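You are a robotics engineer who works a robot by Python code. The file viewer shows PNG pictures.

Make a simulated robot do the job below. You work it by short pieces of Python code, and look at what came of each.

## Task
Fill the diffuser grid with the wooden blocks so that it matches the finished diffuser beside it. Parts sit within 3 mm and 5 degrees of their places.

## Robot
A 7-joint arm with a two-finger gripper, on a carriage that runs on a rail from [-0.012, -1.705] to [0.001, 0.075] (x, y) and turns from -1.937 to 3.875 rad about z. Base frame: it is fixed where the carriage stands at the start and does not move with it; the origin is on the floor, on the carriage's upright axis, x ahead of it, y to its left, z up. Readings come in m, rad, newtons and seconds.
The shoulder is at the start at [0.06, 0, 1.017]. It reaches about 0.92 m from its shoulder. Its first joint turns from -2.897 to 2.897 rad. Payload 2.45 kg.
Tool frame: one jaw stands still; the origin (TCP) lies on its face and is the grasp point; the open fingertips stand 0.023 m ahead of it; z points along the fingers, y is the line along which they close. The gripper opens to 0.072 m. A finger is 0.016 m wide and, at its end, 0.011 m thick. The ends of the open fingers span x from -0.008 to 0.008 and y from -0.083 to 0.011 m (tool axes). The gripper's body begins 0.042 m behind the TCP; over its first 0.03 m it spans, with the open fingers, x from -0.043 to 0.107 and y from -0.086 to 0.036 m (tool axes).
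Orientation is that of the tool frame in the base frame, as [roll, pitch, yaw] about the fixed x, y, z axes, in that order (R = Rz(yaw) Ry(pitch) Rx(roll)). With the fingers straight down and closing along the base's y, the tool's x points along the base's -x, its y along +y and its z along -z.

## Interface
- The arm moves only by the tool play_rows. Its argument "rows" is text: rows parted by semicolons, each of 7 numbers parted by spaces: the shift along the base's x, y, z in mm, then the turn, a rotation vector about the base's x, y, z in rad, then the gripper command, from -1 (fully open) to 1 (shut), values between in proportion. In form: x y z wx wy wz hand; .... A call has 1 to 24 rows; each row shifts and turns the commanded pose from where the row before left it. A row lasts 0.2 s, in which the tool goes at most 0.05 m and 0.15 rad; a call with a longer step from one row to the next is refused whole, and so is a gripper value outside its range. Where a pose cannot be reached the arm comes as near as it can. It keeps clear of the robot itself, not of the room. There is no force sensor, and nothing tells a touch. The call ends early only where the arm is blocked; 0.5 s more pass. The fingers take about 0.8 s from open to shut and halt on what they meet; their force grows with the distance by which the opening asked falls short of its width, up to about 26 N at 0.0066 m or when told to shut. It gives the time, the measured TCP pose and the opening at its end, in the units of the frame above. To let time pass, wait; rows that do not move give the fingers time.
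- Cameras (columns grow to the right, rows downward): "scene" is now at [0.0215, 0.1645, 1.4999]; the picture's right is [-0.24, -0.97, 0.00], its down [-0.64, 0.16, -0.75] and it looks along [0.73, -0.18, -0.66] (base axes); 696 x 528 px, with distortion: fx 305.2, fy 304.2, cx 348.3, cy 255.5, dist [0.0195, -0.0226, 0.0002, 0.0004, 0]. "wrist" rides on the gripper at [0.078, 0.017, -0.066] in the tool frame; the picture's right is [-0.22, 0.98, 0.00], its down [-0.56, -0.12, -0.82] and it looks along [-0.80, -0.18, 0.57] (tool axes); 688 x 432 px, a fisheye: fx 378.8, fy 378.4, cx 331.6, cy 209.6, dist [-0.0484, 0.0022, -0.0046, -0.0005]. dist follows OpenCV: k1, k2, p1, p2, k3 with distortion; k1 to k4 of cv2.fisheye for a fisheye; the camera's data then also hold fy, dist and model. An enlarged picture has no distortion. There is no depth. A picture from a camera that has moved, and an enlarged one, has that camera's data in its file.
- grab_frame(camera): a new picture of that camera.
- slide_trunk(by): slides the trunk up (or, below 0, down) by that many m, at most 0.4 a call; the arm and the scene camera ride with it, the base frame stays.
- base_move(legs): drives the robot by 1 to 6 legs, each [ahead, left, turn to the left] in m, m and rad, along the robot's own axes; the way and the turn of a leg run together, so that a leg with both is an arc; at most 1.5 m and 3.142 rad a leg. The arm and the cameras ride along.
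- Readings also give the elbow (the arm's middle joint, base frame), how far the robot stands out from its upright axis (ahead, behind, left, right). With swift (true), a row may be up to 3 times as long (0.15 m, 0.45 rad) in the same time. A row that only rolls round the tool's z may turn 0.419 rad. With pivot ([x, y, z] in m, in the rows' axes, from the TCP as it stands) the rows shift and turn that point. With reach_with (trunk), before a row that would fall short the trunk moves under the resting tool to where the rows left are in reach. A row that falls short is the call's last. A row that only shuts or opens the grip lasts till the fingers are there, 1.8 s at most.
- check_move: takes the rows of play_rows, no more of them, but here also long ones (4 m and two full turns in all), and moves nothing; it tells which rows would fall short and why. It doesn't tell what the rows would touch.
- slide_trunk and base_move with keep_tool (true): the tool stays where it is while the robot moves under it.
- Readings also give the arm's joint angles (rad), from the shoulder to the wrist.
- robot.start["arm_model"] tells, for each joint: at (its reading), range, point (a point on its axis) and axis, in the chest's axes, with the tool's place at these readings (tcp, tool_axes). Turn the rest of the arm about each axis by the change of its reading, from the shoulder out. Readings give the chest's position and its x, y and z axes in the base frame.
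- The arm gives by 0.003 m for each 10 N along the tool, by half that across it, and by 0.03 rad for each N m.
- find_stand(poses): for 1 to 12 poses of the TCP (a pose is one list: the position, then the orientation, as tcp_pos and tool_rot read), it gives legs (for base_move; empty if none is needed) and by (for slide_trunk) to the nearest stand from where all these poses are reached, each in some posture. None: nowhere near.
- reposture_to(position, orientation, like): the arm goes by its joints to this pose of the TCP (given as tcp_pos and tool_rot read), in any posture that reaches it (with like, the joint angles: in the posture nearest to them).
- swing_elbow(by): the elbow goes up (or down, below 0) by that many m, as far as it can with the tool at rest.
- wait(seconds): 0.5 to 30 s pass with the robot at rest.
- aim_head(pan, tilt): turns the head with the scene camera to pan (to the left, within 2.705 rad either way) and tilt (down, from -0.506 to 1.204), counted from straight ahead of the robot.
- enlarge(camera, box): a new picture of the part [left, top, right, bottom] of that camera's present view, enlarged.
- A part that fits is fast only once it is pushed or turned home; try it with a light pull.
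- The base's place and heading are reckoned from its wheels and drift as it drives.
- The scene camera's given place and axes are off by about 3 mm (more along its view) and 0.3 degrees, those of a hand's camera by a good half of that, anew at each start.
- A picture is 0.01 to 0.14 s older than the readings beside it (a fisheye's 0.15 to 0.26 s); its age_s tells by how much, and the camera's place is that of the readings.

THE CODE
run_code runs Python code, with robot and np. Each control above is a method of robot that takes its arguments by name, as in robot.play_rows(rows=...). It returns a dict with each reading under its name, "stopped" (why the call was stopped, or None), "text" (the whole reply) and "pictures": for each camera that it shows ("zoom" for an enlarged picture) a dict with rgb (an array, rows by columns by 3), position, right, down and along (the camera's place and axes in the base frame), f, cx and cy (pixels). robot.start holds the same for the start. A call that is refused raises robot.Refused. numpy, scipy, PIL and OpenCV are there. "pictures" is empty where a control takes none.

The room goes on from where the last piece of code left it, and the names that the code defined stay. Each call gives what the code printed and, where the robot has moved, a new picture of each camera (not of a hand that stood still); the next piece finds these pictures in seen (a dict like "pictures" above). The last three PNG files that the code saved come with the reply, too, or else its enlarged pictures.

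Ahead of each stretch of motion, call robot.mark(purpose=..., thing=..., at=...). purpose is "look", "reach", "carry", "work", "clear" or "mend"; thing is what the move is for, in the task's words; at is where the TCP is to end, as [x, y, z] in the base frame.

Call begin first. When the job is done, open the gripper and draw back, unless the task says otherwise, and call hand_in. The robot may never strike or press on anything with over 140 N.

Request:
begin()

```text
The code runs in /workdir/runs/start0.
time_s: 0.0
tcp_pos: [0.3781, -0.288, 1.159]
tool_rot: [3.141, 0.0, -3.141]
finger_gap: 0.0719
joint angles: [0.853, 0.18, 0.138, 1.726, -0.45, 1.468, -1.133]
elbow: [0.1357, -0.074, 1.4086]
trunk travel left (down, up): [-0.5, 0.09]
robot x, y, heading: [-0.0019, -0.0028, 0.004]
stands out: [0.44, 0.228, 0.285, 1.916]
chest position: [0.0001, -0.0002, 1.016]
chest axes: [[1.0, 0.0, 0.0], [0.0, 1.0, 0.0], [0.0, 0.0, 1.0]]
head pan, tilt: [-0.243, 0.726]
at 0 s; pictures: scene, wrist
```

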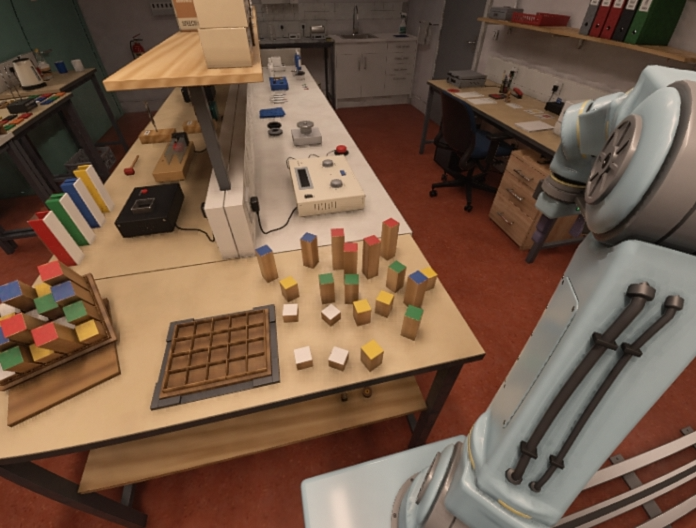

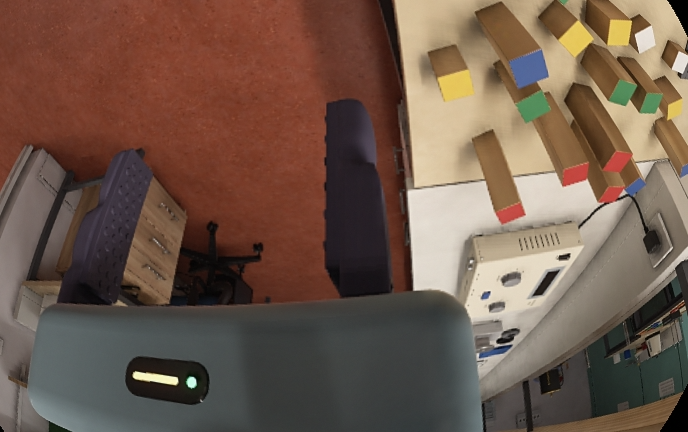

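```python
import numpy as np, cv2, json
from PIL import Image
np.set_printoptions(precision=4, suppress=True)
s=robot.start
for k,v in s.items():
    if k=='pictures':
        for c,p in v.items():
            print(c,{kk:(vv if kk!='rgb' else vv.shape) for kk,vv in p.items()})
    else: print(k,v)
z1=robot.enlarge(camera='scene',box=[0,240,160,430])
z2=robot.enlarge(camera='scene',box=[140,290,300,420])
z3=robot.enlarge(camera='scene',box=[245,205,455,385])
print(z1['text'])
print({kk:(vv if kk!='rgb' else vv.shape) for kk,vv in z1['pictures']['zoom'].items()})
```

```text
stopped None
text time_s: 0.0
tcp_pos: [0.3781, -0.288, 1.159]
tool_rot: [3.141, 0.0, -3.141]
finger_gap: 0.0719
joint angles: [0.853, 0.18, 0.138, 1.726, -0.45, 1.468, -1.133]
elbow: [0.1357, -0.074, 1.4086]
trunk travel left (down, up): [-0.5, 0.09]
robot x, y, heading: [-0.0019, -0.0028, 0.004]
stands out: [0.44, 0.228, 0.285, 1.916]
chest position: [0.0001, -0.0002, 1.016]
chest axes: [[1.0, 0.0, 0.0], [0.0, 1.0, 0.0], [0.0, 0.0, 1.0]]
head pan, tilt: [-0.243, 0.726]
time_s 0.0
tcp_pos [0.3781, -0.288, 1.159]
tool_rot [3.141, 0.0, -3.141]
finger_gap 0.0719
joint angles [0.853, 0.18, 0.138, 1.726, -0.45, 1.468, -1.133]
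elbow [0.1357, -0.074, 1.4086]
trunk travel left (down, up) [-0.5, 0.09]
robot x, y, heading [-0.0019, -0.0028, 0.004]
stands out [0.44, 0.228, 0.285, 1.916]
chest position [0.0001, -0.0002, 1.016]
chest axes [[1.0, 0.0, 0.0], [0.0, 1.0, 0.0], [0.0, 0.0, 1.0]]
head pan, tilt [-0.243, 0.726]
scene {'position': array([0.0215, 0.1645, 1.4999]), 'right': array([-0.2395, -0.9709,  0.    ]), 'down': array([-0.6448,  0.1591, -0.7476]), 'along': array([ 0.7258, -0.1791, -0.6641]), 'f': 305.2, 'cx': 348.3, 'cy': 255.5, 'fy': 304.2, 'dist': array([ 0.0195, -0.0226,  0.0002,  0.0004,  0.    ]), 'model': 'radial', 'age_s': 0.031, 'rgb': (528, 696, 3)}
wrist {'position': array([ 0.2999, -0.2707,  1.2241]), 'right': array([0.2187, 0.9758, 0.0001]), 'down': array([ 0.559 , -0.1253,  0.8196]), 'along': array([ 0.7998, -0.1793, -0.573 ]), 'f': 378.8, 'cx': 331.6, 'cy': 209.6, 'fy': 378.4, 'dist': array([-0.0484,  0.0022, -0.0046, -0.0005]), 'model': 'fisheye', 'age_s': 0.198, 'rgb': (432, 688, 3)}
arm_model {'at': [0.85329, 0.17994, 0.13875, 1.72561, -0.45012, 1.46817, -1.13202], 'range': [[-2.86234, 2.86234], [-1.46608, 2.05949], [-2.56563, 2.56563], [0.03491, 2.56563], [-2.86234, 2.86234], [-2.86234, 2.86234], [-3.00197, 3.00197]], 'point': [[0.06, 0.0, -0.1684], [0.06, 0.0, 0.0], [0.0743, -0.0164, 0.1198], [0.1363, -0.0793, 0.3925], [0.2196, -0.152, 0.3948], [0.3778, -0.2875, 0.3228], [0.3778, -0.2875, 0.2528]], 'axis': [[0.0, 0.0, -1.0], [0.7534, 0.6576, 0.0], [0.1177, -0.1348, 0.9839], [0.6567, 0.7538, 0.0247], [0.7179, -0.6147, -0.3269], [0.784, 0.3678, -0.5002], [0.0001, -0.0001, -1.0]], 'slides': [False, False, False, False, False, False, False], 'tcp': [0.3778, -0.2875, 0.1412], 'tool_axes': [[-1.0, 0.0001, 0.0], [0.0001, 1.0, -0.0001], [0.0001, -0.0001, -1.0]]}
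2.65 times; it has an f, cx and cy of its own
{'position': array([0.0215, 0.1645, 1.4999]), 'right': array([-0.2395, -0.9709,  0.    ]), 'down': array([-0.6448,  0.1591, -0.7476]), 'along': array([ 0.7258, -0.1791, -0.6641]), 'f': 809.6, 'cx': 1076.4, 'cy': 41.9, 'age_s': 0.031, 'rgb': (524, 696, 3)}
at 0 s; pictures: 002_zoom.png, 003_zoom.png, 004_zoom.png
```

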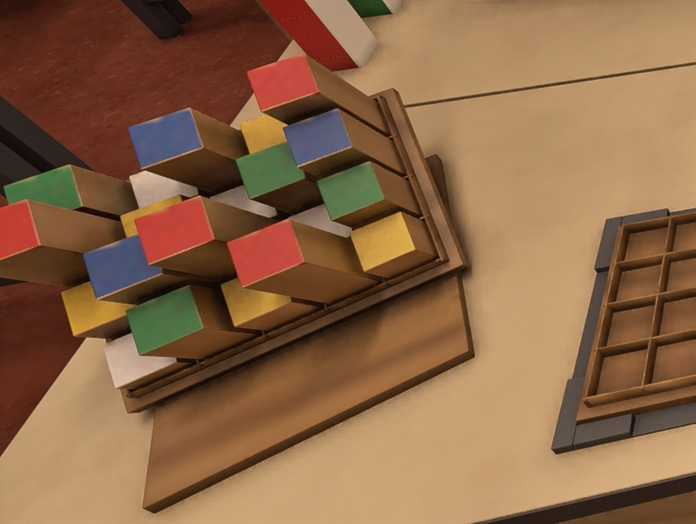

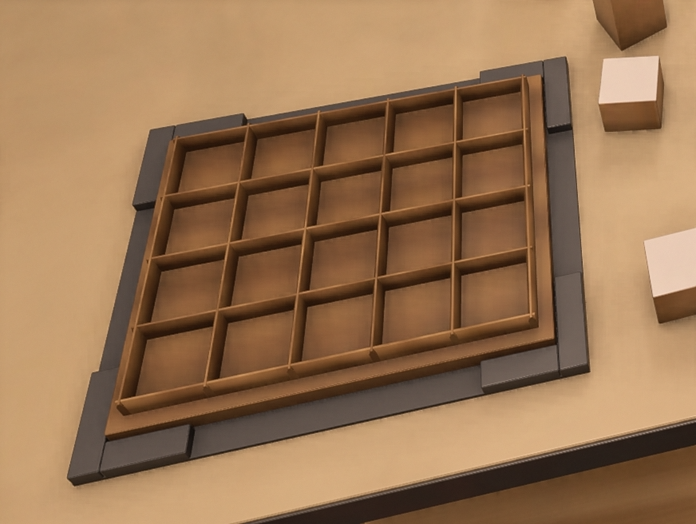

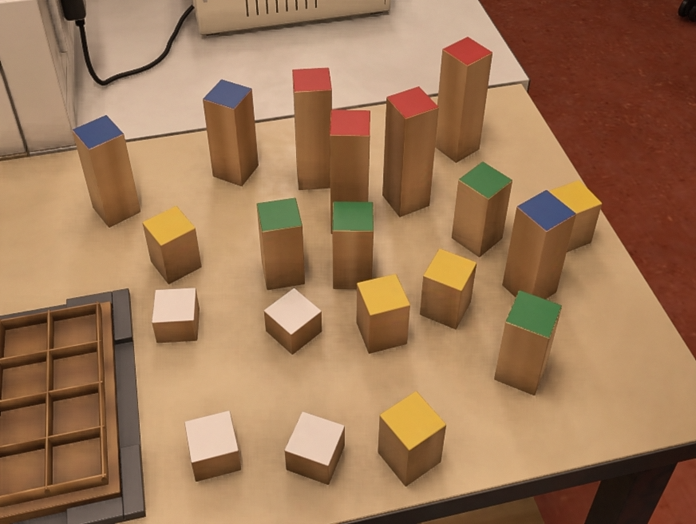

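```python
import pickle, os
store={}
def zoom(cam,box,name=None):
    r=robot.enlarge(camera=cam,box=box); p=r['pictures']['zoom']
    if name: store[name]=p
    return p
def ray(p,u,v):
    uv=np.array([[[u,v]]],float)
    if 'model' in p and p.get('dist') is not None:
        K=np.array([[p['f'],0,p['cx']],[0,p.get('fy',p['f']),p['cy']],[0,0,1]])
        if p['model']=='fisheye': n=cv2.fisheye.undistortPoints(uv,K,np.array(p['dist'],float))[0,0]
        else: n=cv2.undistortPoints(uv,K,np.array(p['dist'],float))[0,0]
    else: n=np.array([(u-p['cx'])/p['f'],(v-p['cy'])/p['f']])
    d=n[0]*np.array(p['right'])+n[1]*np.array(p['down'])+np.array(p['along'])
    return d/np.linalg.norm(d)
def onz(p,u,v,z):
    d=ray(p,u,v); o=np.array(p['position']); return o+d*(z-o[2])/d[2]
def proj(p,X):
    X=np.atleast_2d(np.array(X,float))-np.array(p['position'])
    c=np.stack([X@np.array(p['right']),X@np.array(p['down']),X@np.array(p['along'])],1)
    if 'model' in p and p.get('dist') is not None:
        fx,fy=p['f'],p.get('fy',p['f']); k=p['dist']
        if p['model']=='fisheye':
            r=np.hypot(c[:,0],c[:,1]); th=np.arctan2(r,c[:,2])
            td=th*(1+k[0]*th**2+k[1]*th**4+k[2]*th**6+k[3]*th**8)
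            s_=td/np.maximum(r,1e-12)
            return np.stack([fx*c[:,0]*s_+p['cx'],fy*c[:,1]*s_+p['cy']],1)
        x=c[:,0]/c[:,2]; y=c[:,1]/c[:,2]; r2=x*x+y*y
        q=1+k[0]*r2+k[1]*r2**2+k[4]*r2**3
        xd=x*q+2*k[2]*x*y+k[3]*(r2+2*x*x); yd=y*q+k[2]*(r2+2*y*y)+2*k[3]*x*y
        return np.stack([fx*xd+p['cx'],fy*yd+p['cy']],1)
    return np.stack([p['f']*c[:,0]/c[:,2]+p['cx'],p['f']*c[:,1]/c[:,2]+p['cy']],1)
store['s0']=robot.start['pictures']['scene']; store['w0']=robot.start['pictures']['wrist']
store['s0_ref']=z1['pictures']['zoom']; store['s0_grid']=z2['pictures']['zoom']; store['s0_blocks']=z3['pictures']['zoom']
a=zoom('scene',[250,215,366,303],'s0_a')
b=zoom('scene',[335,210,451,298],'s0_b')
c=zoom('scene',[272,290,388,378],'s0_c')
d=zoom('scene',[335,260,451,348],'s0_d')
e=zoom('wrist',[420,0,688,230],'w0_a')
for n in ['s0_a','s0_b','s0_c','s0_d','w0_a']:
    print(n,store[n]['f'],store[n]['rgb'].shape)
print(os.listdir('.'))
```

```text
s0_a 1811.9 (524, 696, 3)
s0_b 1810.0 (524, 696, 3)
s0_c 1815.7 (524, 696, 3)
s0_d 1813.8 (524, 696, 3)
w0_a 308.2 (688, 688, 3)
['now.json', '.link', '.new', '.mark', '.shown', 'printed.txt', 'pics']
at 0 s; pictures: 007_zoom.png, 008_zoom.png, 009_zoom.png
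```

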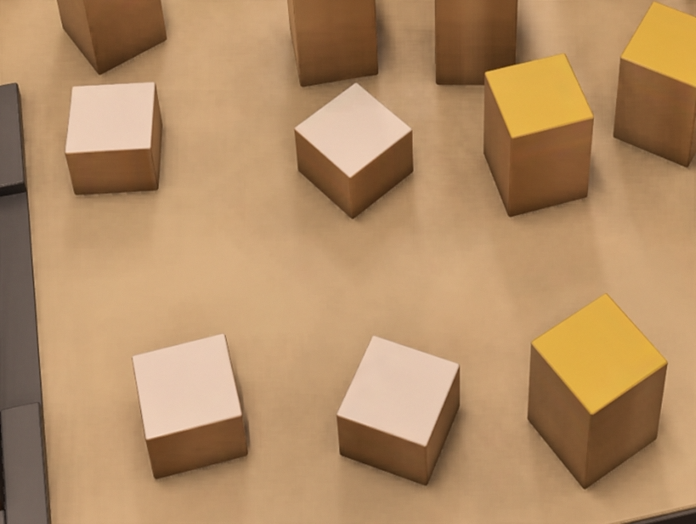

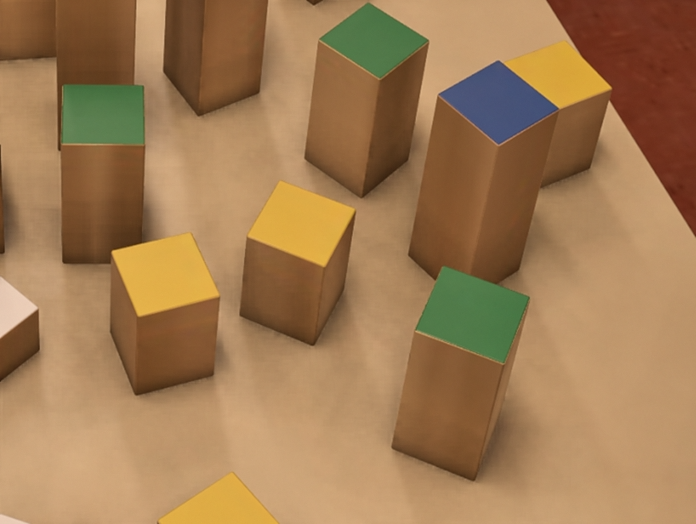

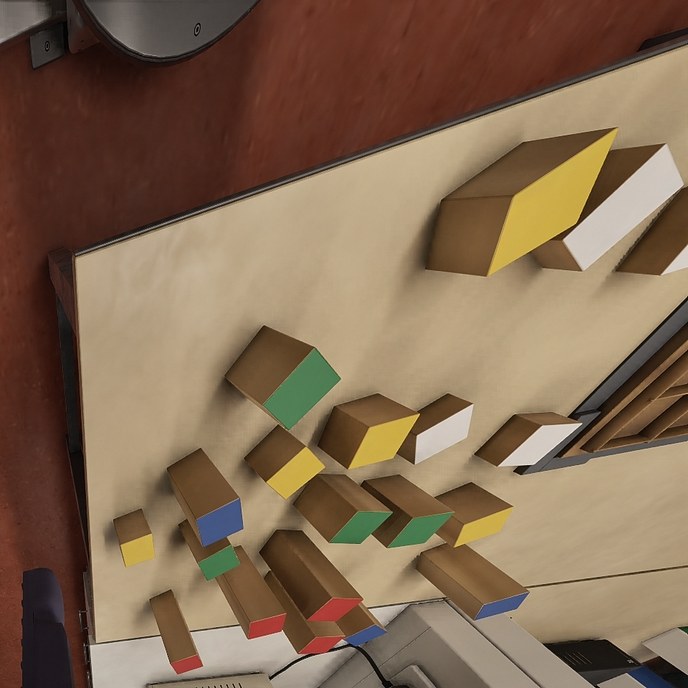

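```python
# more still pictures from the start pose, for measuring
e=zoom('wrist',[420,0,560,110],'w0_b')
e=zoom('wrist',[540,0,688,120],'w0_c')
e=zoom('wrist',[460,90,660,230],'w0_d')
e=zoom('scene',[150,295,286,412],'s0_e')
e=zoom('scene',[150,305,266,393],'s0_f')
e=zoom('scene',[175,298,291,386],'s0_g')
e=zoom('scene',[150,325,266,413],'s0_h')
robot.mark(purpose='look',thing='finished diffuser',at=[0.378,-0.288,1.159])
r=robot.aim_head(pan=0.35,tilt=0.80)
print(r['text'])
store['s1']=r['pictures'].get('scene')
```

```text
time_s: 1.4
tcp_pos: [0.3781, -0.288, 1.159]
tool_rot: [3.141, 0.0, -3.141]
finger_gap: 0.0719
joint angles: [0.853, 0.18, 0.138, 1.726, -0.45, 1.468, -1.133]
elbow: [0.1357, -0.074, 1.4086]
trunk travel left (down, up): [-0.5, 0.09]
robot x, y, heading: [-0.0019, -0.0028, 0.004]
stands out: [0.44, 0.228, 0.285, 1.916]
chest position: [0.0001, -0.0002, 1.016]
chest axes: [[1.0, 0.0, 0.0], [0.0, 1.0, 0.0], [0.0, 0.0, 1.0]]
head pan, tilt: [0.351, 0.801]
at 1 s; pictures: scene, wrist, 014_zoom.png, 015_zoom.png, 016_zoom.png
```

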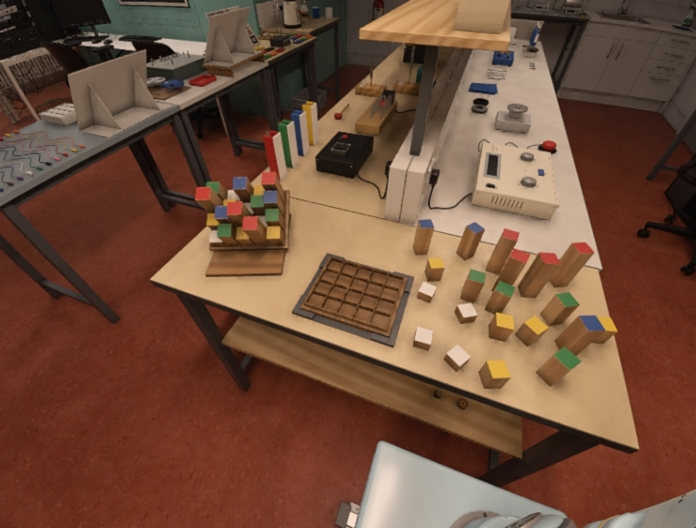

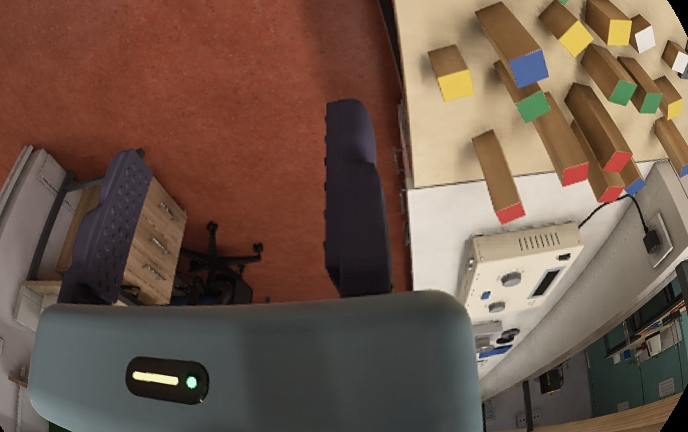

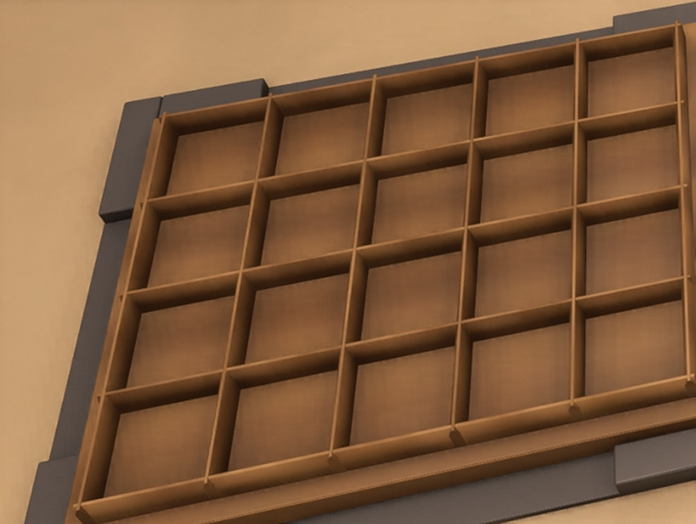

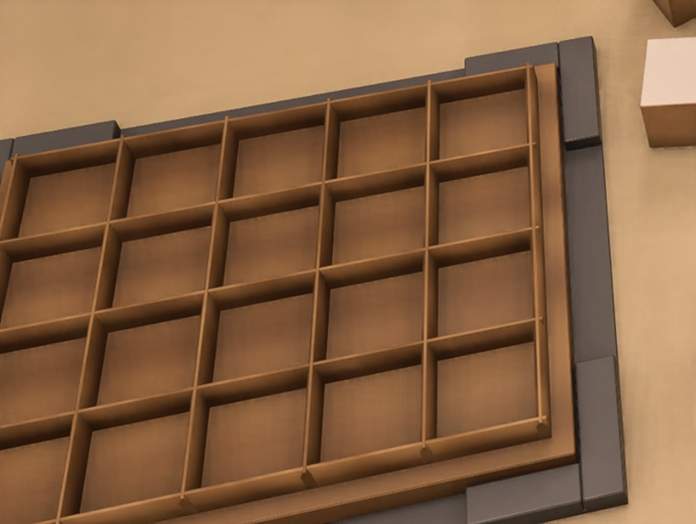

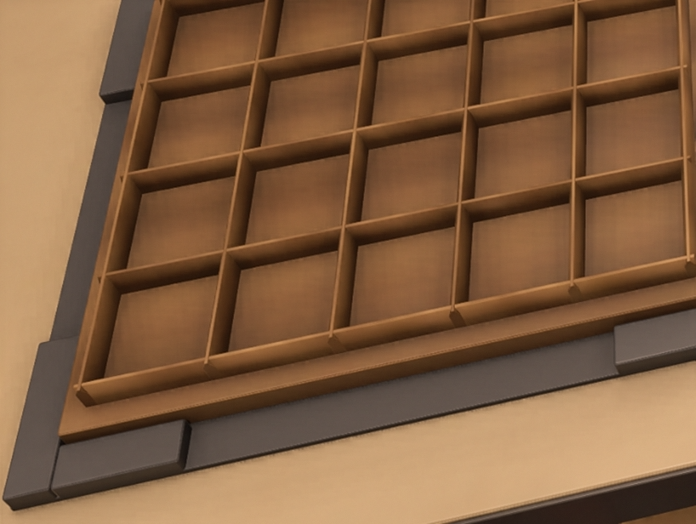

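```python
store['s1']=seen['scene']
print({k:v for k,v in seen['scene'].items() if k!='rgb'})
e=zoom('scene',[400,210,516,298],'s1_a')
e=zoom('scene',[485,220,621,323],'s1_b')
e=zoom('scene',[405,300,521,392],'s1_c')
e=zoom('scene',[490,285,626,392],'s1_d')
e=zoom('scene',[290,250,418,348],'s1_grid')
e=zoom('scene',[185,165,301,281],'s1_ref')
e=zoom('scene',[190,168,300,256],'s1_ref2')
```

```text
{'position': array([0.0157, 0.2123, 1.4938]), 'right': array([ 0.3437, -0.9391,  0.    ]), 'down': array([-0.674 , -0.2467, -0.6963]), 'along': array([ 0.6539,  0.2393, -0.7177]), 'f': 305.2, 'cx': 348.3, 'cy': 255.5, 'fy': 304.2, 'dist': array([ 0.0195, -0.0226,  0.0002,  0.0004,  0.    ]), 'model': 'radial', 'age_s': 0.037}
at 1 s; pictures: 023_zoom.png, 024_zoom.png, 025_zoom.png
```

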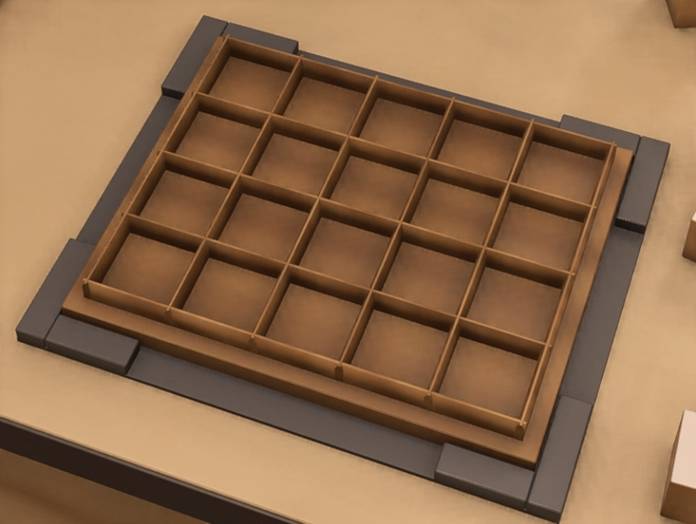

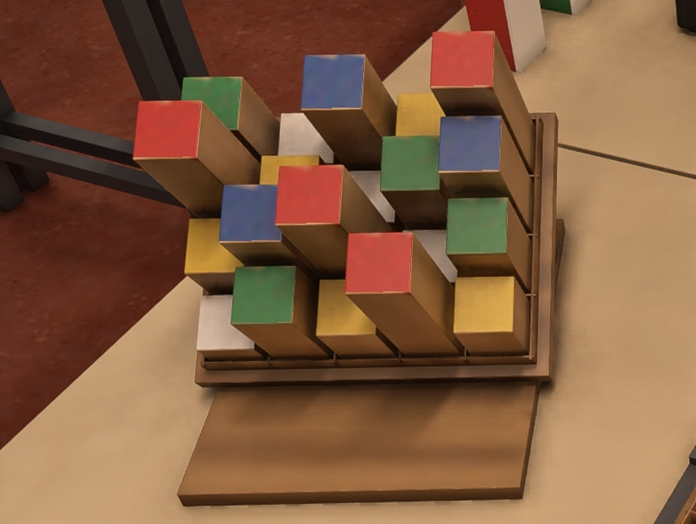

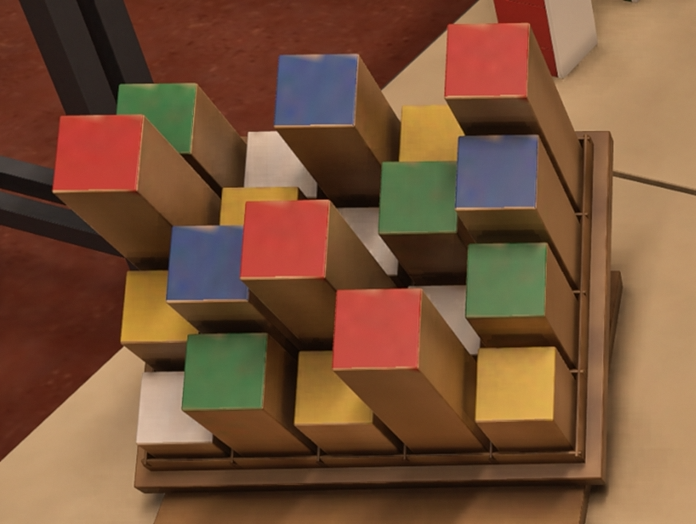

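```python
def tri(obs):
    A=np.zeros((3,3)); b=np.zeros(3)
    for p,u,v in obs:
        d=ray(p,u,v); M=np.eye(3)-np.outer(d,d); A+=M; b+=M@np.array(p['position'])
    X=np.linalg.solve(A,b)
    return X,[np.linalg.norm(np.cross(X-np.array(p['position']),ray(p,u,v))) for p,u,v in obs]
c=store['s0_c']; w=store['w0_a']; d=store['s0_d']
for (a,b) in [((532,343),(615,128)),((606,294),(578,222)),((667,362),(488,275)),((592,414),(513,196)),((586,487),(442,200)),((657,438),(426,268))]:
    print(tri([(c,*a),(w,*b)]))
print('green')
for (a,b) in [((441,266),(340,379)),((529,297),(290,430)),((505,363),(264,406)),((415,331),(315,348)),((392,448),(264,325)),((475,479),(226,377))]:
    print(tri([(d,*a),(w,*b)]))
for n in ['w0_b','w0_c','w0_d']:
    Image.fromarray(store[n]['rgb']).save(n+'.png')
```

```text
(array([0.3537, 0.046 , 0.9041]), [np.float64(0.015108295279389611), np.float64(0.015108295279389629)])
(array([0.3669, 0.0237, 0.9307]), [np.float64(0.00039199542297630016), np.float64(0.0003919954229764143)])
(array([0.3687, 0.006 , 0.9053]), [np.float64(0.01656480751383212), np.float64(0.01656480751383217)])
(array([0.357 , 0.0301, 0.8714]), [np.float64(0.0018598792890790815), np.float64(0.001859879289079118)])
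(array([0.3573, 0.0295, 0.8145]), [np.float64(0.0016619419005193027), np.float64(0.0016619419005193016)])
(array([0.3685, 0.0066, 0.8515]), [np.float64(0.01710876369579552), np.float64(0.01710876369579553)])
green
(array([ 0.4125, -0.0761,  0.9531]), [np.float64(0.007740474372202185), np.float64(0.007740474372202041)])
(array([ 0.4167, -0.1047,  0.9508]), [np.float64(0.012802284180524065), np.float64(0.012802284180523996)])
(array([ 0.4178, -0.1031,  0.9045]), [np.float64(0.010858720593997817), np.float64(0.010858720593997792)])
(array([ 0.4089, -0.0726,  0.9124]), [np.float64(0.012369081819366514), np.float64(0.012369081819366516)])
(array([ 0.4085, -0.0739,  0.8315]), [np.float64(0.013221717383800078), np.float64(0.013221717383800026)])
(array([ 0.4188, -0.1029,  0.8197]), [np.float64(0.010892803064810665), np.float64(0.010892803064810525)])
at 1 s; pictures: w0_b.png, w0_c.png, w0_d.png
```

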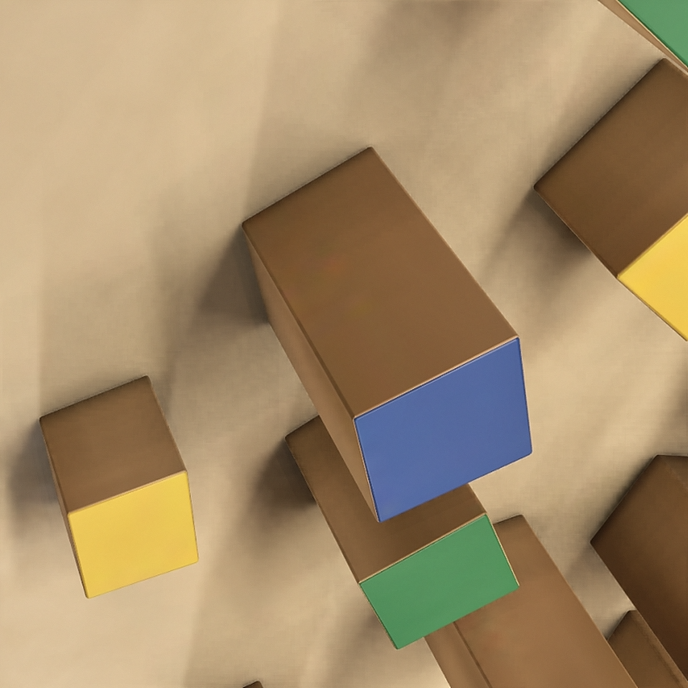

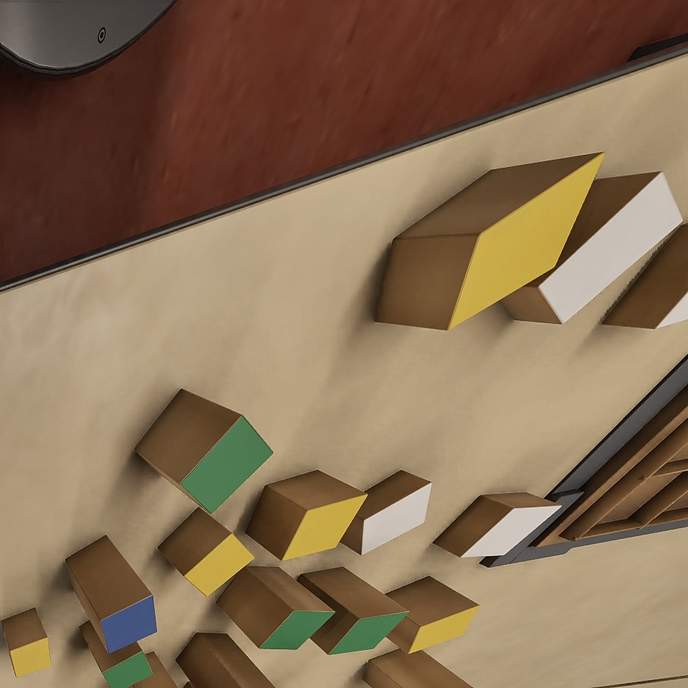

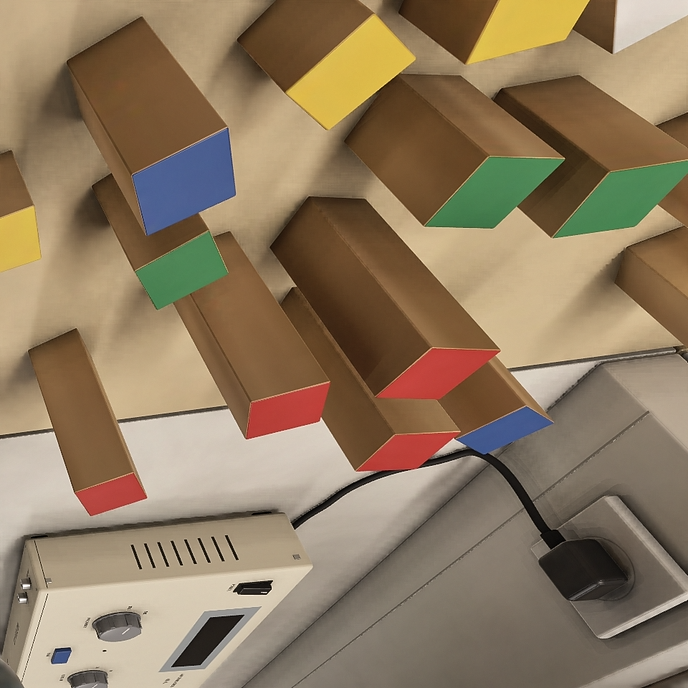

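```python
def pt(t): print(t[0],np.round(t[1],4))
for (a,b) in [((532,343),(578,222)),((606,294),(488,275)),((667,362),(513,196)),((592,414),(615,128)),((586,487),(524,142)),((657,438),(442,200))]:
    pt(tri([(c,*a),(w,*b)]))
print('green')
for (a,b) in [((441,266),(290,430)),((529,297),(264,406)),((505,363),(315,348)),((415,331),(340,379)),((475,479),(264,325))]:
    pt(tri([(d,*a),(w,*b)]))
print('blue')
wb=store['w0_b']
for (a,b) in [((499,61),(381,521)),((558,109),(356,417)),((498,145),(519,337)),((439,96),(532,454)),((519,269),(243,225))]:
    pt(tri([(d,*a),(wb,*b)]))
for n in ['s0_a','s0_b','s1_a']:
    Image.fromarray(store[n]['rgb']).save(n+'.png')
```

```text
[0.3717 0.0499 0.9035] [0.001 0.001]
[0.3848 0.0171 0.9034] [0.0008 0.0008]
[0.3526 0.0038 0.9027] [0.0009 0.0009]
[0.3398 0.0364 0.9018] [0.0008 0.0008]
[0.3394 0.0363 0.8499] [0.0011 0.0011]
[0.3525 0.0039 0.8495] [0.0014 0.0014]
green
[ 0.4396 -0.086   0.9302] [0.0009 0.0009]
[ 0.4169 -0.1132  0.931 ] [0.0015 0.0015]
[ 0.39   -0.0915  0.9303] [0.0013 0.0013]
[ 0.413  -0.0644  0.9289] [0.001 0.001]
[ 0.39   -0.0913  0.8515] [0.0012 0.0012]
blue
[ 0.518  -0.1411  0.9571] [0.0005 0.0005]
[ 0.4862 -0.1536  0.9565] [0.0005 0.0005]
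[ 0.4738 -0.1214  0.956 ] [0.0007 0.0007]
[ 0.5059 -0.1087  0.9562] [0.0009 0.0009]
[ 0.4869 -0.1539  0.8524] [0.0013 0.0013]
at 1 s; pictures: s0_a.png, s0_b.png, s1_a.png
```

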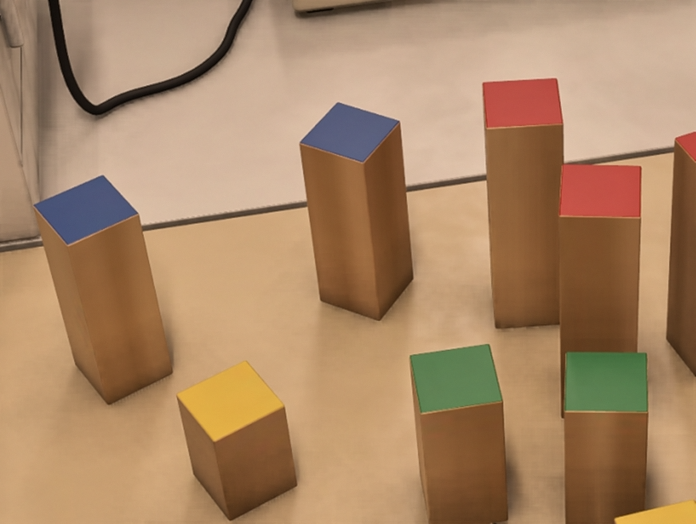

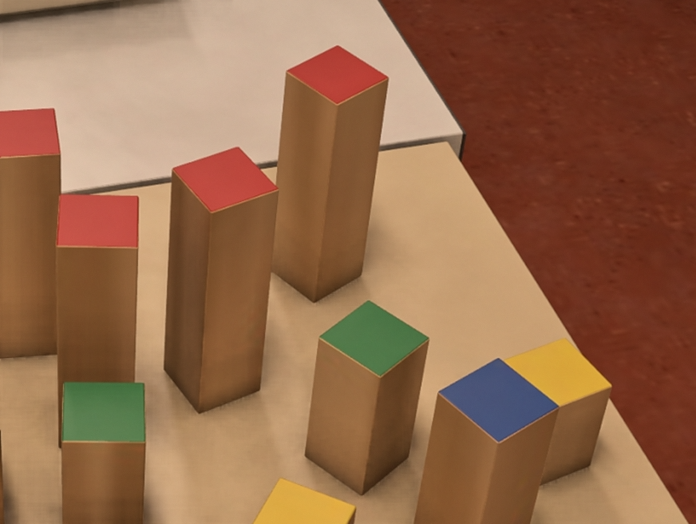

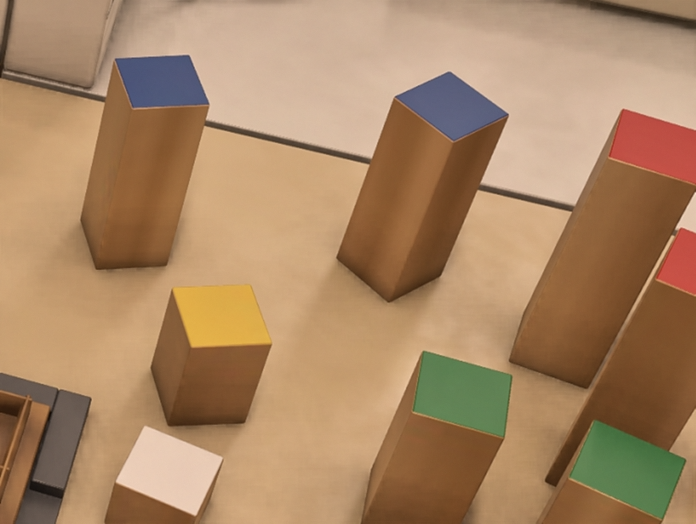

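```python
from scipy.spatial.transform import Rotation as Rot
from scipy.optimize import least_squares
from scipy.ndimage import map_coordinates, gaussian_filter
Z0=0.851; LV={'W':1,'Y':2,'G':3,'B':4,'R':5}; S=0.035; HS=0.026
cent={'B1':(99,131),'B2':(229,94),'R1':(312,80),'R2':(350,123),'R3':(411,103),'R4':(467,51),'G1':(279,215),'G2':(353,216),'G3':(484,180),'G4':(534,313),'B3':(546,210),'Y1':(169,226),'Y2':(382,294),'Y3':(450,269),'Y4':(577,197),'Y5':(412,420),'W1':(175,304),'W2':(293,311),'W3':(211,436),'W4':(316,438)}
pb=store['s0_blocks']
blocks={}
for n,(u,v) in cent.items():
    zt=Z0+HS*LV[n[0]]
    X=onz(pb,u,v,zt)
    g=np.arange(-32,32.01,0.5)/1000
    gx,gy=np.meshgrid(g,g,indexing='ij')
    P=np.stack([X[0]+gx.ravel(),X[1]+gy.ravel(),np.full(gx.size,zt)],1)
    uv=proj(pb,P)
    im=np.stack([map_coordinates(pb['rgb'][:,:,k].astype(float),[uv[:,1],uv[:,0]],order=1) for k in range(3)],1).reshape(len(g),len(g),3)
    c0=np.median(im[58:70,58:70].reshape(-1,3),0)
    m=(np.linalg.norm(im-c0,axis=2)<22).astype(np.uint8)
    nl,lab=cv2.connectedComponents(m); m=(lab==lab[64,64])
    pts=np.argwhere(m).astype(np.float32)
    (cx,cy),(a_,b_),ang=cv2.minAreaRect(pts)
    blocks[n]=np.array([X[0]+(cx-64)*.0005,X[1]+(cy-64)*.0005,np.radians((ang+45)%90-45)])
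    print(n,blocks[n][:2],round(np.degrees(blocks[n][2]),1),round(a_/2,1),round(b_/2,1))
```

```text
B1 [0.6946 0.2374] 24.2 33.4 33.8
B2 [0.7227 0.1102] -39.0 33.9 33.4
R1 [0.6913 0.0309] -8.4 34.8 34.6
R2 [0.62   0.0107] -14.9 35.0 35.1
R3 [ 0.6349 -0.0531] 13.5 34.2 34.9
R4 [ 0.7003 -0.1311] 25.0 34.0 34.0
G1 [0.572  0.0879] -2.0 34.6 34.3
G2 [0.554  0.0244] -15.5 35.1 33.4
G3 [ 0.5699 -0.107 ] 29.9 34.5 33.7
G4 [ 0.4147 -0.0895] -39.8 34.8 34.6
B3 [ 0.497  -0.1316] 21.3 33.7 32.9
Y1 [0.6078 0.186 ] 23.2 35.3 34.9
Y2 [0.4827 0.0157] 3.4 35.1 34.9
Y3 [ 0.4954 -0.0488] -41.4 35.0 35.2
Y4 [ 0.5518 -0.1944] 11.8 34.8 33.2
Y5 [0.3619 0.0268] 22.0 35.1 35.1
W1 [0.5354 0.1915] -9.5 34.9 35.2
W2 [0.5039 0.0914] 30.8 35.0 35.1
W3 [0.4006 0.1767] 2.3 35.1 34.9
W4 [0.3797 0.099 ] -34.4 35.1 35.1
at 1 s; pictures: none, as the robot has not moved
```

```python
def corr(p,cal):
    # cal: 6-vector in the camera frame (shift m, rotvec rad)
    R=np.stack([p['right'],p['down'],p['along']],1).astype(float)
    U,_,Vt=np.linalg.svd(R); R=U@Vt
    q=dict(p); q['position']=np.array(p['position'])+R@cal[:3]
    R2=R@Rot.from_rotvec(cal[3:]).as_matrix()
    q['right'],q['down'],q['along']=R2[:,0],R2[:,1],R2[:,2]
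    return q
def rz(a): return np.array([[np.cos(a),-np.sin(a),0],[np.sin(a),np.cos(a),0],[0,0,1]])
def box_hit(o,P,boxes,eps=0.0007):
    # is segment o->P blocked by any box (c,R,half)?
    hit=np.zeros(len(P),bool)
    for c_,R_,h_ in boxes:
        oo=R_.T@(o-c_); pp=(P-c_)@R_; dd=pp-oo
        dd=np.where(np.abs(dd)<1e-12,1e-12,dd)
        t1=(-(h_-eps)-oo)/dd; t2=((h_-eps)-oo)/dd
        tn=np.minimum(t1,t2).max(1); tf=np.maximum(t1,t2).min(1)
        hit|=(tn<tf)&(tn<1)&(tf>0)
    return hit
CORN=np.array([[1,1],[-1,1],[-1,-1],[1,-1]])*0.5
def unit_edges(n=7):
    E=[]
    t=np.linspace(0.18,0.82,n)
    for i in range(4):
        a=CORN[i]; b=CORN[(i+1)%4]
        for z,kind in((1,'top'),(0,'bot')):
            A=np.r_[a,z]; B=np.r_[b,z]; E.append((kind,i,A+np.outer(t,B-A),B-A))
        A=np.r_[a,0]; B=np.r_[a,1]; E.append(('vert',i,A+np.outer(t,B-A),B-A))
    return E
UE=unit_edges()
def edge_search(img,uv,nrm,R,step=0.5):
    ts=np.arange(-R-1.5,R+1.51,step)
    tang=np.stack([-nrm[:,1],nrm[:,0]],1)
    prof=0
    for o in(-1.5,0,1.5):
        q=uv[:,None,:]+ts[None,:,None]*nrm[:,None,:]+o*tang[:,None,:]
        prof=prof+np.stack([map_coordinates(img[:,:,k],[q[...,1],q[...,0]],order=1,mode='nearest') for k in range(img.shape[2])],-1)/3
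    g=np.linalg.norm(prof[:,4:]-prof[:,:-4],axis=2); tg=ts[2:-2]
    i=np.clip(np.argmax(g*np.exp(-0.5*(tg/(1.5*R))**2),1),1,len(tg)-2); k=np.arange(len(uv))
    a_,b_,c_=g[k,i-1],g[k,i],g[k,i+1]
    den=a_-2*b_+c_; off=np.where(den<-1e-9,0.5*(a_-c_)/np.where(den<-1e-9,den,-1),0)
    return tg[i]+np.clip(off,-1,1)*step,b_
_lab={}
def labimg(p):
    k=id(p['rgb'])
    if k not in _lab:
        L=cv2.cvtColor(np.ascontiguousarray(p['rgb']).astype(np.float32)/255,cv2.COLOR_RGB2LAB)
        L=cv2.GaussianBlur(L,(0,0),0.7); L[:,:,0]*=0.8; _lab[k]=(p['rgb'],L)
    return _lab[k][1]
def block_box(b,zb,h,s): return (np.array([b[0],b[1],zb+h/2]),rz(b[2]),np.array([s/2,s/2,h/2]))
def measure_block(p,img,b,zb,h,s,others,R,kinds=('top','bot','vert'),mask=None):
    out=[]; o=np.array(p['position']); Rb=rz(b[2]); H,W=img.shape[:2]
    lo=Rb.T@(o-np.array([b[0],b[1],0]))
    fv=[lo[1]>s/2+.01,lo[0]<-s/2-.01,lo[1]<-s/2-.01,lo[0]>s/2+.01]
    for kind,i,U,D in UE:
        if kind not in kinds: continue
        if kind=='bot' and not fv[i]: continue
        if kind=='vert' and (fv[i]==fv[i-1]): continue
        P=(U*[s,s,h])@Rb.T+[b[0],b[1],zb]
        dep=(P-o)@np.array(p['along'])
        if (dep<0.02).any(): continue
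        uv=proj(p,P); uv2=proj(p,P+0.01*(D*[s,s,h])@Rb.T)
        t=uv2-uv; t/=np.linalg.norm(t,axis=1)[:,None]; nr=np.stack([t[:,1],-t[:,0]],1)
        ok=(uv[:,0]>R+3)&(uv[:,0]<W-R-4)&(uv[:,1]>R+3)&(uv[:,1]<H-R-4)&~box_hit(o,P,others,-0.0015)
        if mask is not None and ok.any():
            ok[ok]&=~mask[uv[ok,1].astype(int),uv[ok,0].astype(int)]
        if not ok.any(): continue
        d,st=edge_search(img,uv[ok],nr[ok],R)
        for Uk,uvk,nk,dk,sk in zip(U[ok],uv[ok],nr[ok],d,st):
            if sk>4: out.append((Uk,uvk+dk*nk,nk,kind))
    return out
names=list(blocks)
views0=['s0_a','s0_b','s0_c','s0_d','s1_a','s1_b','s1_c','s1_d','w0_a','w0_b','w0_c','w0_d']
x=np.r_[np.concatenate([blocks[n] for n in names]),Z0,S,[HS*k for k in range(1,6)],np.zeros(12)]
def unpack(x):
    return x[:60].reshape(20,3),x[60],x[61],x[62:67],x[67:73],x[73:79]
for R in (10,6,4,3):
    B,z0,s,hs,cs,cw=unpack(x)
    obs=[]
    for vn in views0:
        p=corr(store[vn],cs if vn[0]=='s' else cw); img=labimg(store[vn])
        rows=[]
        for j,n in enumerate(names):
            oth=[block_box(B[k],z0,hs[LV[m[0]]-1],s) for k,m in enumerate(names) if k!=j]
            for U,uv,nr,kind in measure_block(p,img,B[j],z0,hs[LV[n[0]]-1],s,oth,R,kinds=('top',) if R>6 else ('top','bot','vert')):
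                rows.append((j,LV[n[0]]-1,*U,*uv,*nr,1 if kind=='top' else 0.5))
        obs.append((vn,np.array(rows)))
    def res(x):
        B,z0,s,hs,cs,cw=unpack(x); out=[]
        for vn,a in obs:
            p=corr(store[vn],cs if vn[0]=='s' else cw)
            j=a[:,0].astype(int); h=hs[a[:,1].astype(int)]; ca,sa=np.cos(B[j,2]),np.sin(B[j,2])
            P=np.stack([B[j,0]+s*(ca*a[:,2]-sa*a[:,3]),B[j,1]+s*(sa*a[:,2]+ca*a[:,3]),z0+h*a[:,4]],1)
            out.append(((proj(p,P)-a[:,5:7])*a[:,7:9]).sum(1)*a[:,9])
        out+= [cs[:3]/0.003*3,cs[3:]/0.005*3,cw[:3]/0.0017*3,cw[3:]/0.003*3,(hs-HS*np.arange(1,6))/0.003]
        return np.concatenate(out)
    sol=least_squares(res,x,loss='soft_l1',f_scale=0.7,x_scale=0.001); x=sol.x
    print(R,len(sol.fun),np.median(np.abs(sol.fun)),x[60:])
B,z0,s,hs,cs,cw=unpack(x)
for j,n in enumerate(names): print(n,B[j,:2],round(np.degrees(B[j,2]),1))
```

```text
10 2824 0.19901030532382902 [ 0.8515  0.0355  0.028   0.0529  0.078   0.103   0.1281 -0.0006  0.0005
  0.007  -0.0002 -0.0005 -0.0022 -0.0008  0.0002 -0.0003  0.0013  0.001
  0.0032]
6 5274 0.1514228869378598 [ 0.8503  0.0354  0.0295  0.0544  0.0795  0.1044  0.1295 -0.0004  0.0002
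  0.0071 -0.0007 -0.0008 -0.0022 -0.0006  0.0001 -0.0004  0.0015  0.0014
  0.0032]
4 5271 0.14970488081923422 [ 0.8503  0.0354  0.0295  0.0544  0.0795  0.1044  0.1294 -0.0005  0.0002
  0.0071 -0.0007 -0.0008 -0.0022 -0.0006  0.0001 -0.0004  0.0015  0.0014
  0.0032]
3 5288 0.14906738381110968 [ 0.8502  0.0354  0.0295  0.0544  0.0794  0.1044  0.1294 -0.0005  0.0002
  0.0072 -0.0007 -0.0008 -0.0023 -0.0006  0.0001 -0.0004  0.0015  0.0014
  0.0032]
B1 [0.6922 0.2366] 24.4
B2 [0.7205 0.111 ] -38.9
R1 [0.6913 0.0319] -8.3
R2 [0.6206 0.0117] -15.2
R3 [ 0.6356 -0.0517] 13.8
R4 [ 0.7006 -0.1289] 25.0
G1 [0.5708 0.0886] -1.7
G2 [0.5533 0.0256] -14.3
G3 [ 0.5692 -0.1043] 30.6
G4 [ 0.4157 -0.0875] -40.0
B3 [ 0.4981 -0.1297] 21.6
Y1 [0.6052 0.1855] 23.2
Y2 [0.4823 0.017 ] 3.4
Y3 [ 0.4949 -0.0468] -41.4
Y4 [ 0.5508 -0.1899] 12.1
Y5 [0.3626 0.0277] 21.8
W1 [0.5329 0.1908] -9.5
W2 [0.5023 0.0919] 30.8
W3 [0.4    0.1758] 2.1
W4 [0.3796 0.099 ] -34.2
at 1 s; pictures: none, as the robot has not moved
```

```python
blocks={n:B[j].copy() for j,n in enumerate(names)}
CS=cs.copy(); CW=cw.copy()
def crop(p,box,sc,fn):
    im=Image.fromarray(p['rgb']).crop(box); im=im.resize((im.width*sc,im.height*sc),Image.BICUBIC); im.save(fn)
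e=zoom('scene',[350,285,426,350],'s1_g1')
e=zoom('scene',[288,270,364,330],'s1_g2')
e=zoom('scene',[320,248,420,310],'s1_g3')
crop(store['s1_g1'],(0,0,696,524),1,'a.png')
crop(store['s1_grid'],(400,300,620,524),4,'b.png')
crop(store['w0_c'],(470,340,688,580),4,'c.png')
print([ (store[n]['f'],store[n]['rgb'].shape) for n in ['s1_g1','s1_g2','s1_g3']])
```

```text
[(2453.2, (524, 696, 3)), (2659.9, (524, 696, 3)), (2126.1, (524, 696, 3))]
at 1 s; pictures: a.png, b.png, c.png
```

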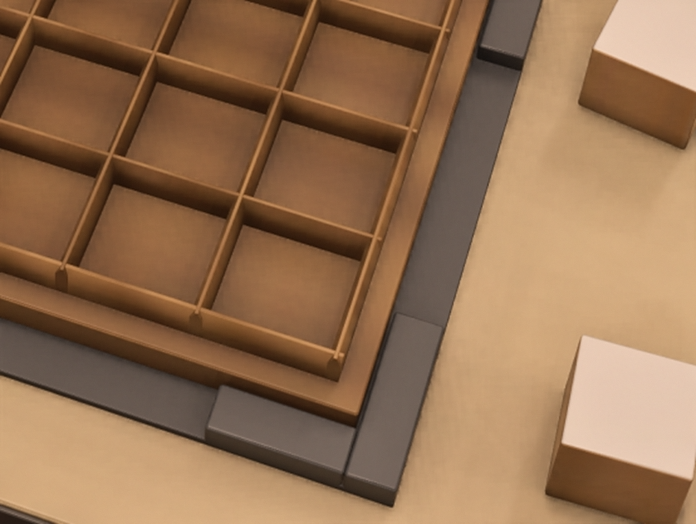

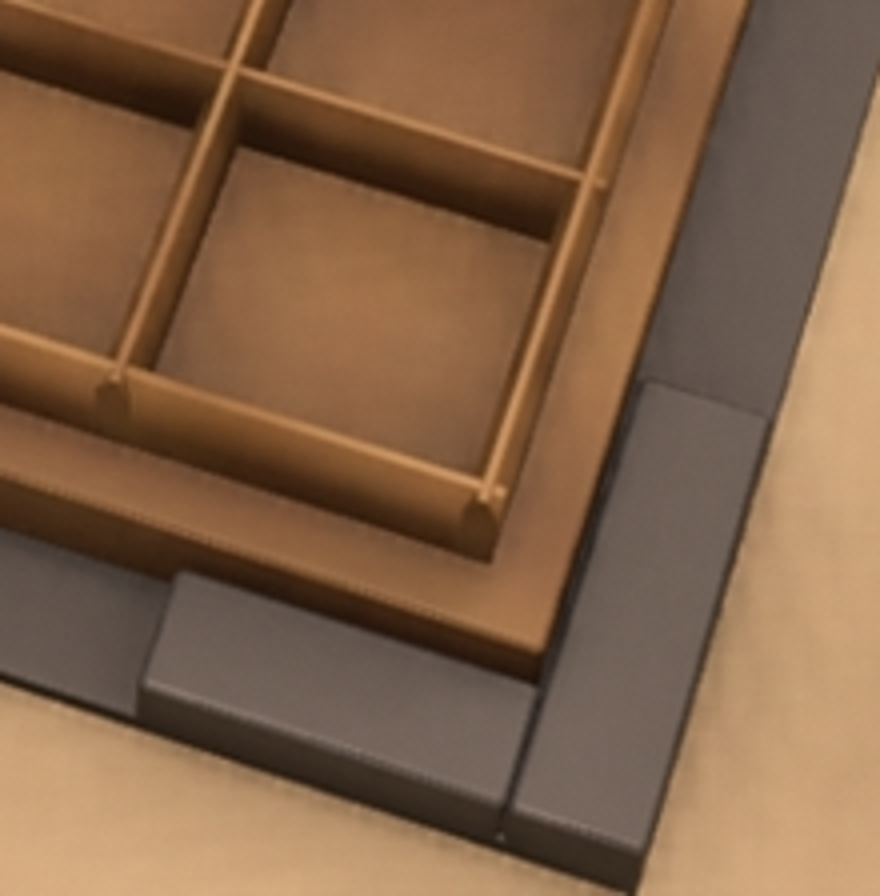

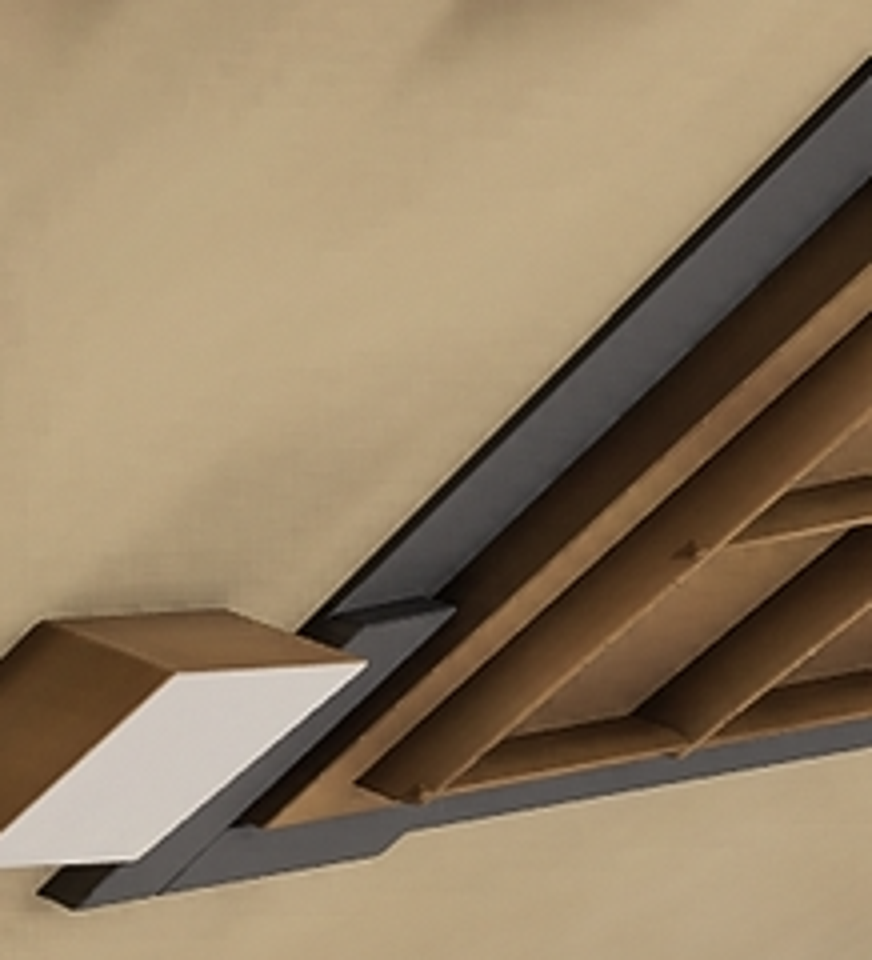

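```python
g1=corr(store['s1_grid'],CS); wc=corr(store['w0_c'],CW); g0=corr(store['s0_g'],CS)
pt(tri([(g1,613,146),(wc,579,538)]))
pt(tri([(g0,529,69),(wc,579,538)]))
pt(tri([(g1,633,151),(wc,534.3,546.3)]))
pt(tri([(g0,555,64),(wc,534.3,546.3)]))
for z in (0.874,0.876,0.878):
    C=np.array([onz(g1,u,v,z) for u,v in [(226,38),(613,146),(521.5,423.5),(86,284)]])
    print(z,C[:,:2].ravel(),np.linalg.norm(C[0]-C[1])/5,np.linalg.norm(C[2]-C[3])/5,np.linalg.norm(C[1]-C[2])/4,np.linalg.norm(C[0]-C[3])/4)
```

```text
[0.552  0.2558 0.8775] [0.0005 0.0005]
[0.5519 0.2558 0.8774] [0.0007 0.0007]
[0.5626 0.2465 0.8642] [0.0004 0.0004]
[0.5624 0.2465 0.8639] [0.0001 0.0001]
0.874 [0.5564 0.4624 0.5543 0.2559 0.3898 0.2575 0.3905 0.4629] 0.041299064596671195 0.04107026151239667 0.04113523735984599 0.04147354358031119
0.876 [0.5546 0.4616 0.5526 0.2558 0.3886 0.2574 0.3893 0.4621] 0.041164645919647656 0.04093658753523952 0.04100135190168949 0.04133855701550673
0.878 [0.5529 0.4608 0.5508 0.2557 0.3874 0.2572 0.3881 0.4613] 0.04103022724262412 0.040802913558082375 0.04086746644353299 0.041203570450702214
at 1 s; pictures: none, as the robot has not moved
```

```python
def Rtool(rpy): return Rot.from_euler('xyz',rpy).as_matrix()
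w0=store['w0']; T0=np.array(robot.start['tcp_pos']); R0=Rtool(robot.start['tool_rot'])
im=cv2.resize(w0['rgb'],None,fx=2,fy=2,interpolation=cv2.INTER_CUBIC)
im=np.clip((im/255.)**0.6*255,0,255).astype(np.uint8)
def drawbox(im,p,T,R,lo,hi,col,sc=2):
    import itertools
    C=np.array(list(itertools.product(*zip(lo,hi))))
    for i in range(8):
        for j in range(i):
            if (C[i]!=C[j]).sum()==1:
                P=C[i]+np.outer(np.linspace(0,1,10),C[j]-C[i])
                uv=(proj(p,P@R.T+T)+0.5)*sc-0.5
                cv2.polylines(im,[np.round(uv*16).astype(np.int32)],False,col,1,cv2.LINE_AA,4)
drawbox(im,corr(w0,CW),T0,R0,(-.008,0,0),(.008,.011,.023),(0,255,0))
drawbox(im,corr(w0,CW),T0,R0,(-.008,-.083,0),(.008,-.072,.023),(0,255,0))
Image.fromarray(im[150:700,50:900]).save('a.png')
s0=corr(store['s0'],CS); s1=corr(store['s1'],CS)
pt(tri([(s0,103,81),(s1,359.5,31.5)])); pt(tri([(s0,261,72),(s1,510,42)]))
print('trunking foot',onz(s1,386,219,0.85),onz(s1,417,223,0.85))
print('stand',onz(s1,206,274,0.85),onz(s1,282,274,0.85))
e=zoom('scene',[340,0,540,150],'s1_shelf')
Image.fromarray(e['rgb']).save('b.png')
```

```text
[0.8424 0.4898 1.3437] [0.0023 0.0023]
[0.7904 0.1665 1.3542] [0.0012 0.0012]
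trunking foot [0.8013 0.3693 0.85  ] [0.8162 0.2695 0.85  ]
stand [0.399  0.7692 0.85  ] [0.4709 0.5741 0.85  ]
at 1 s; pictures: a.png, b.png
```

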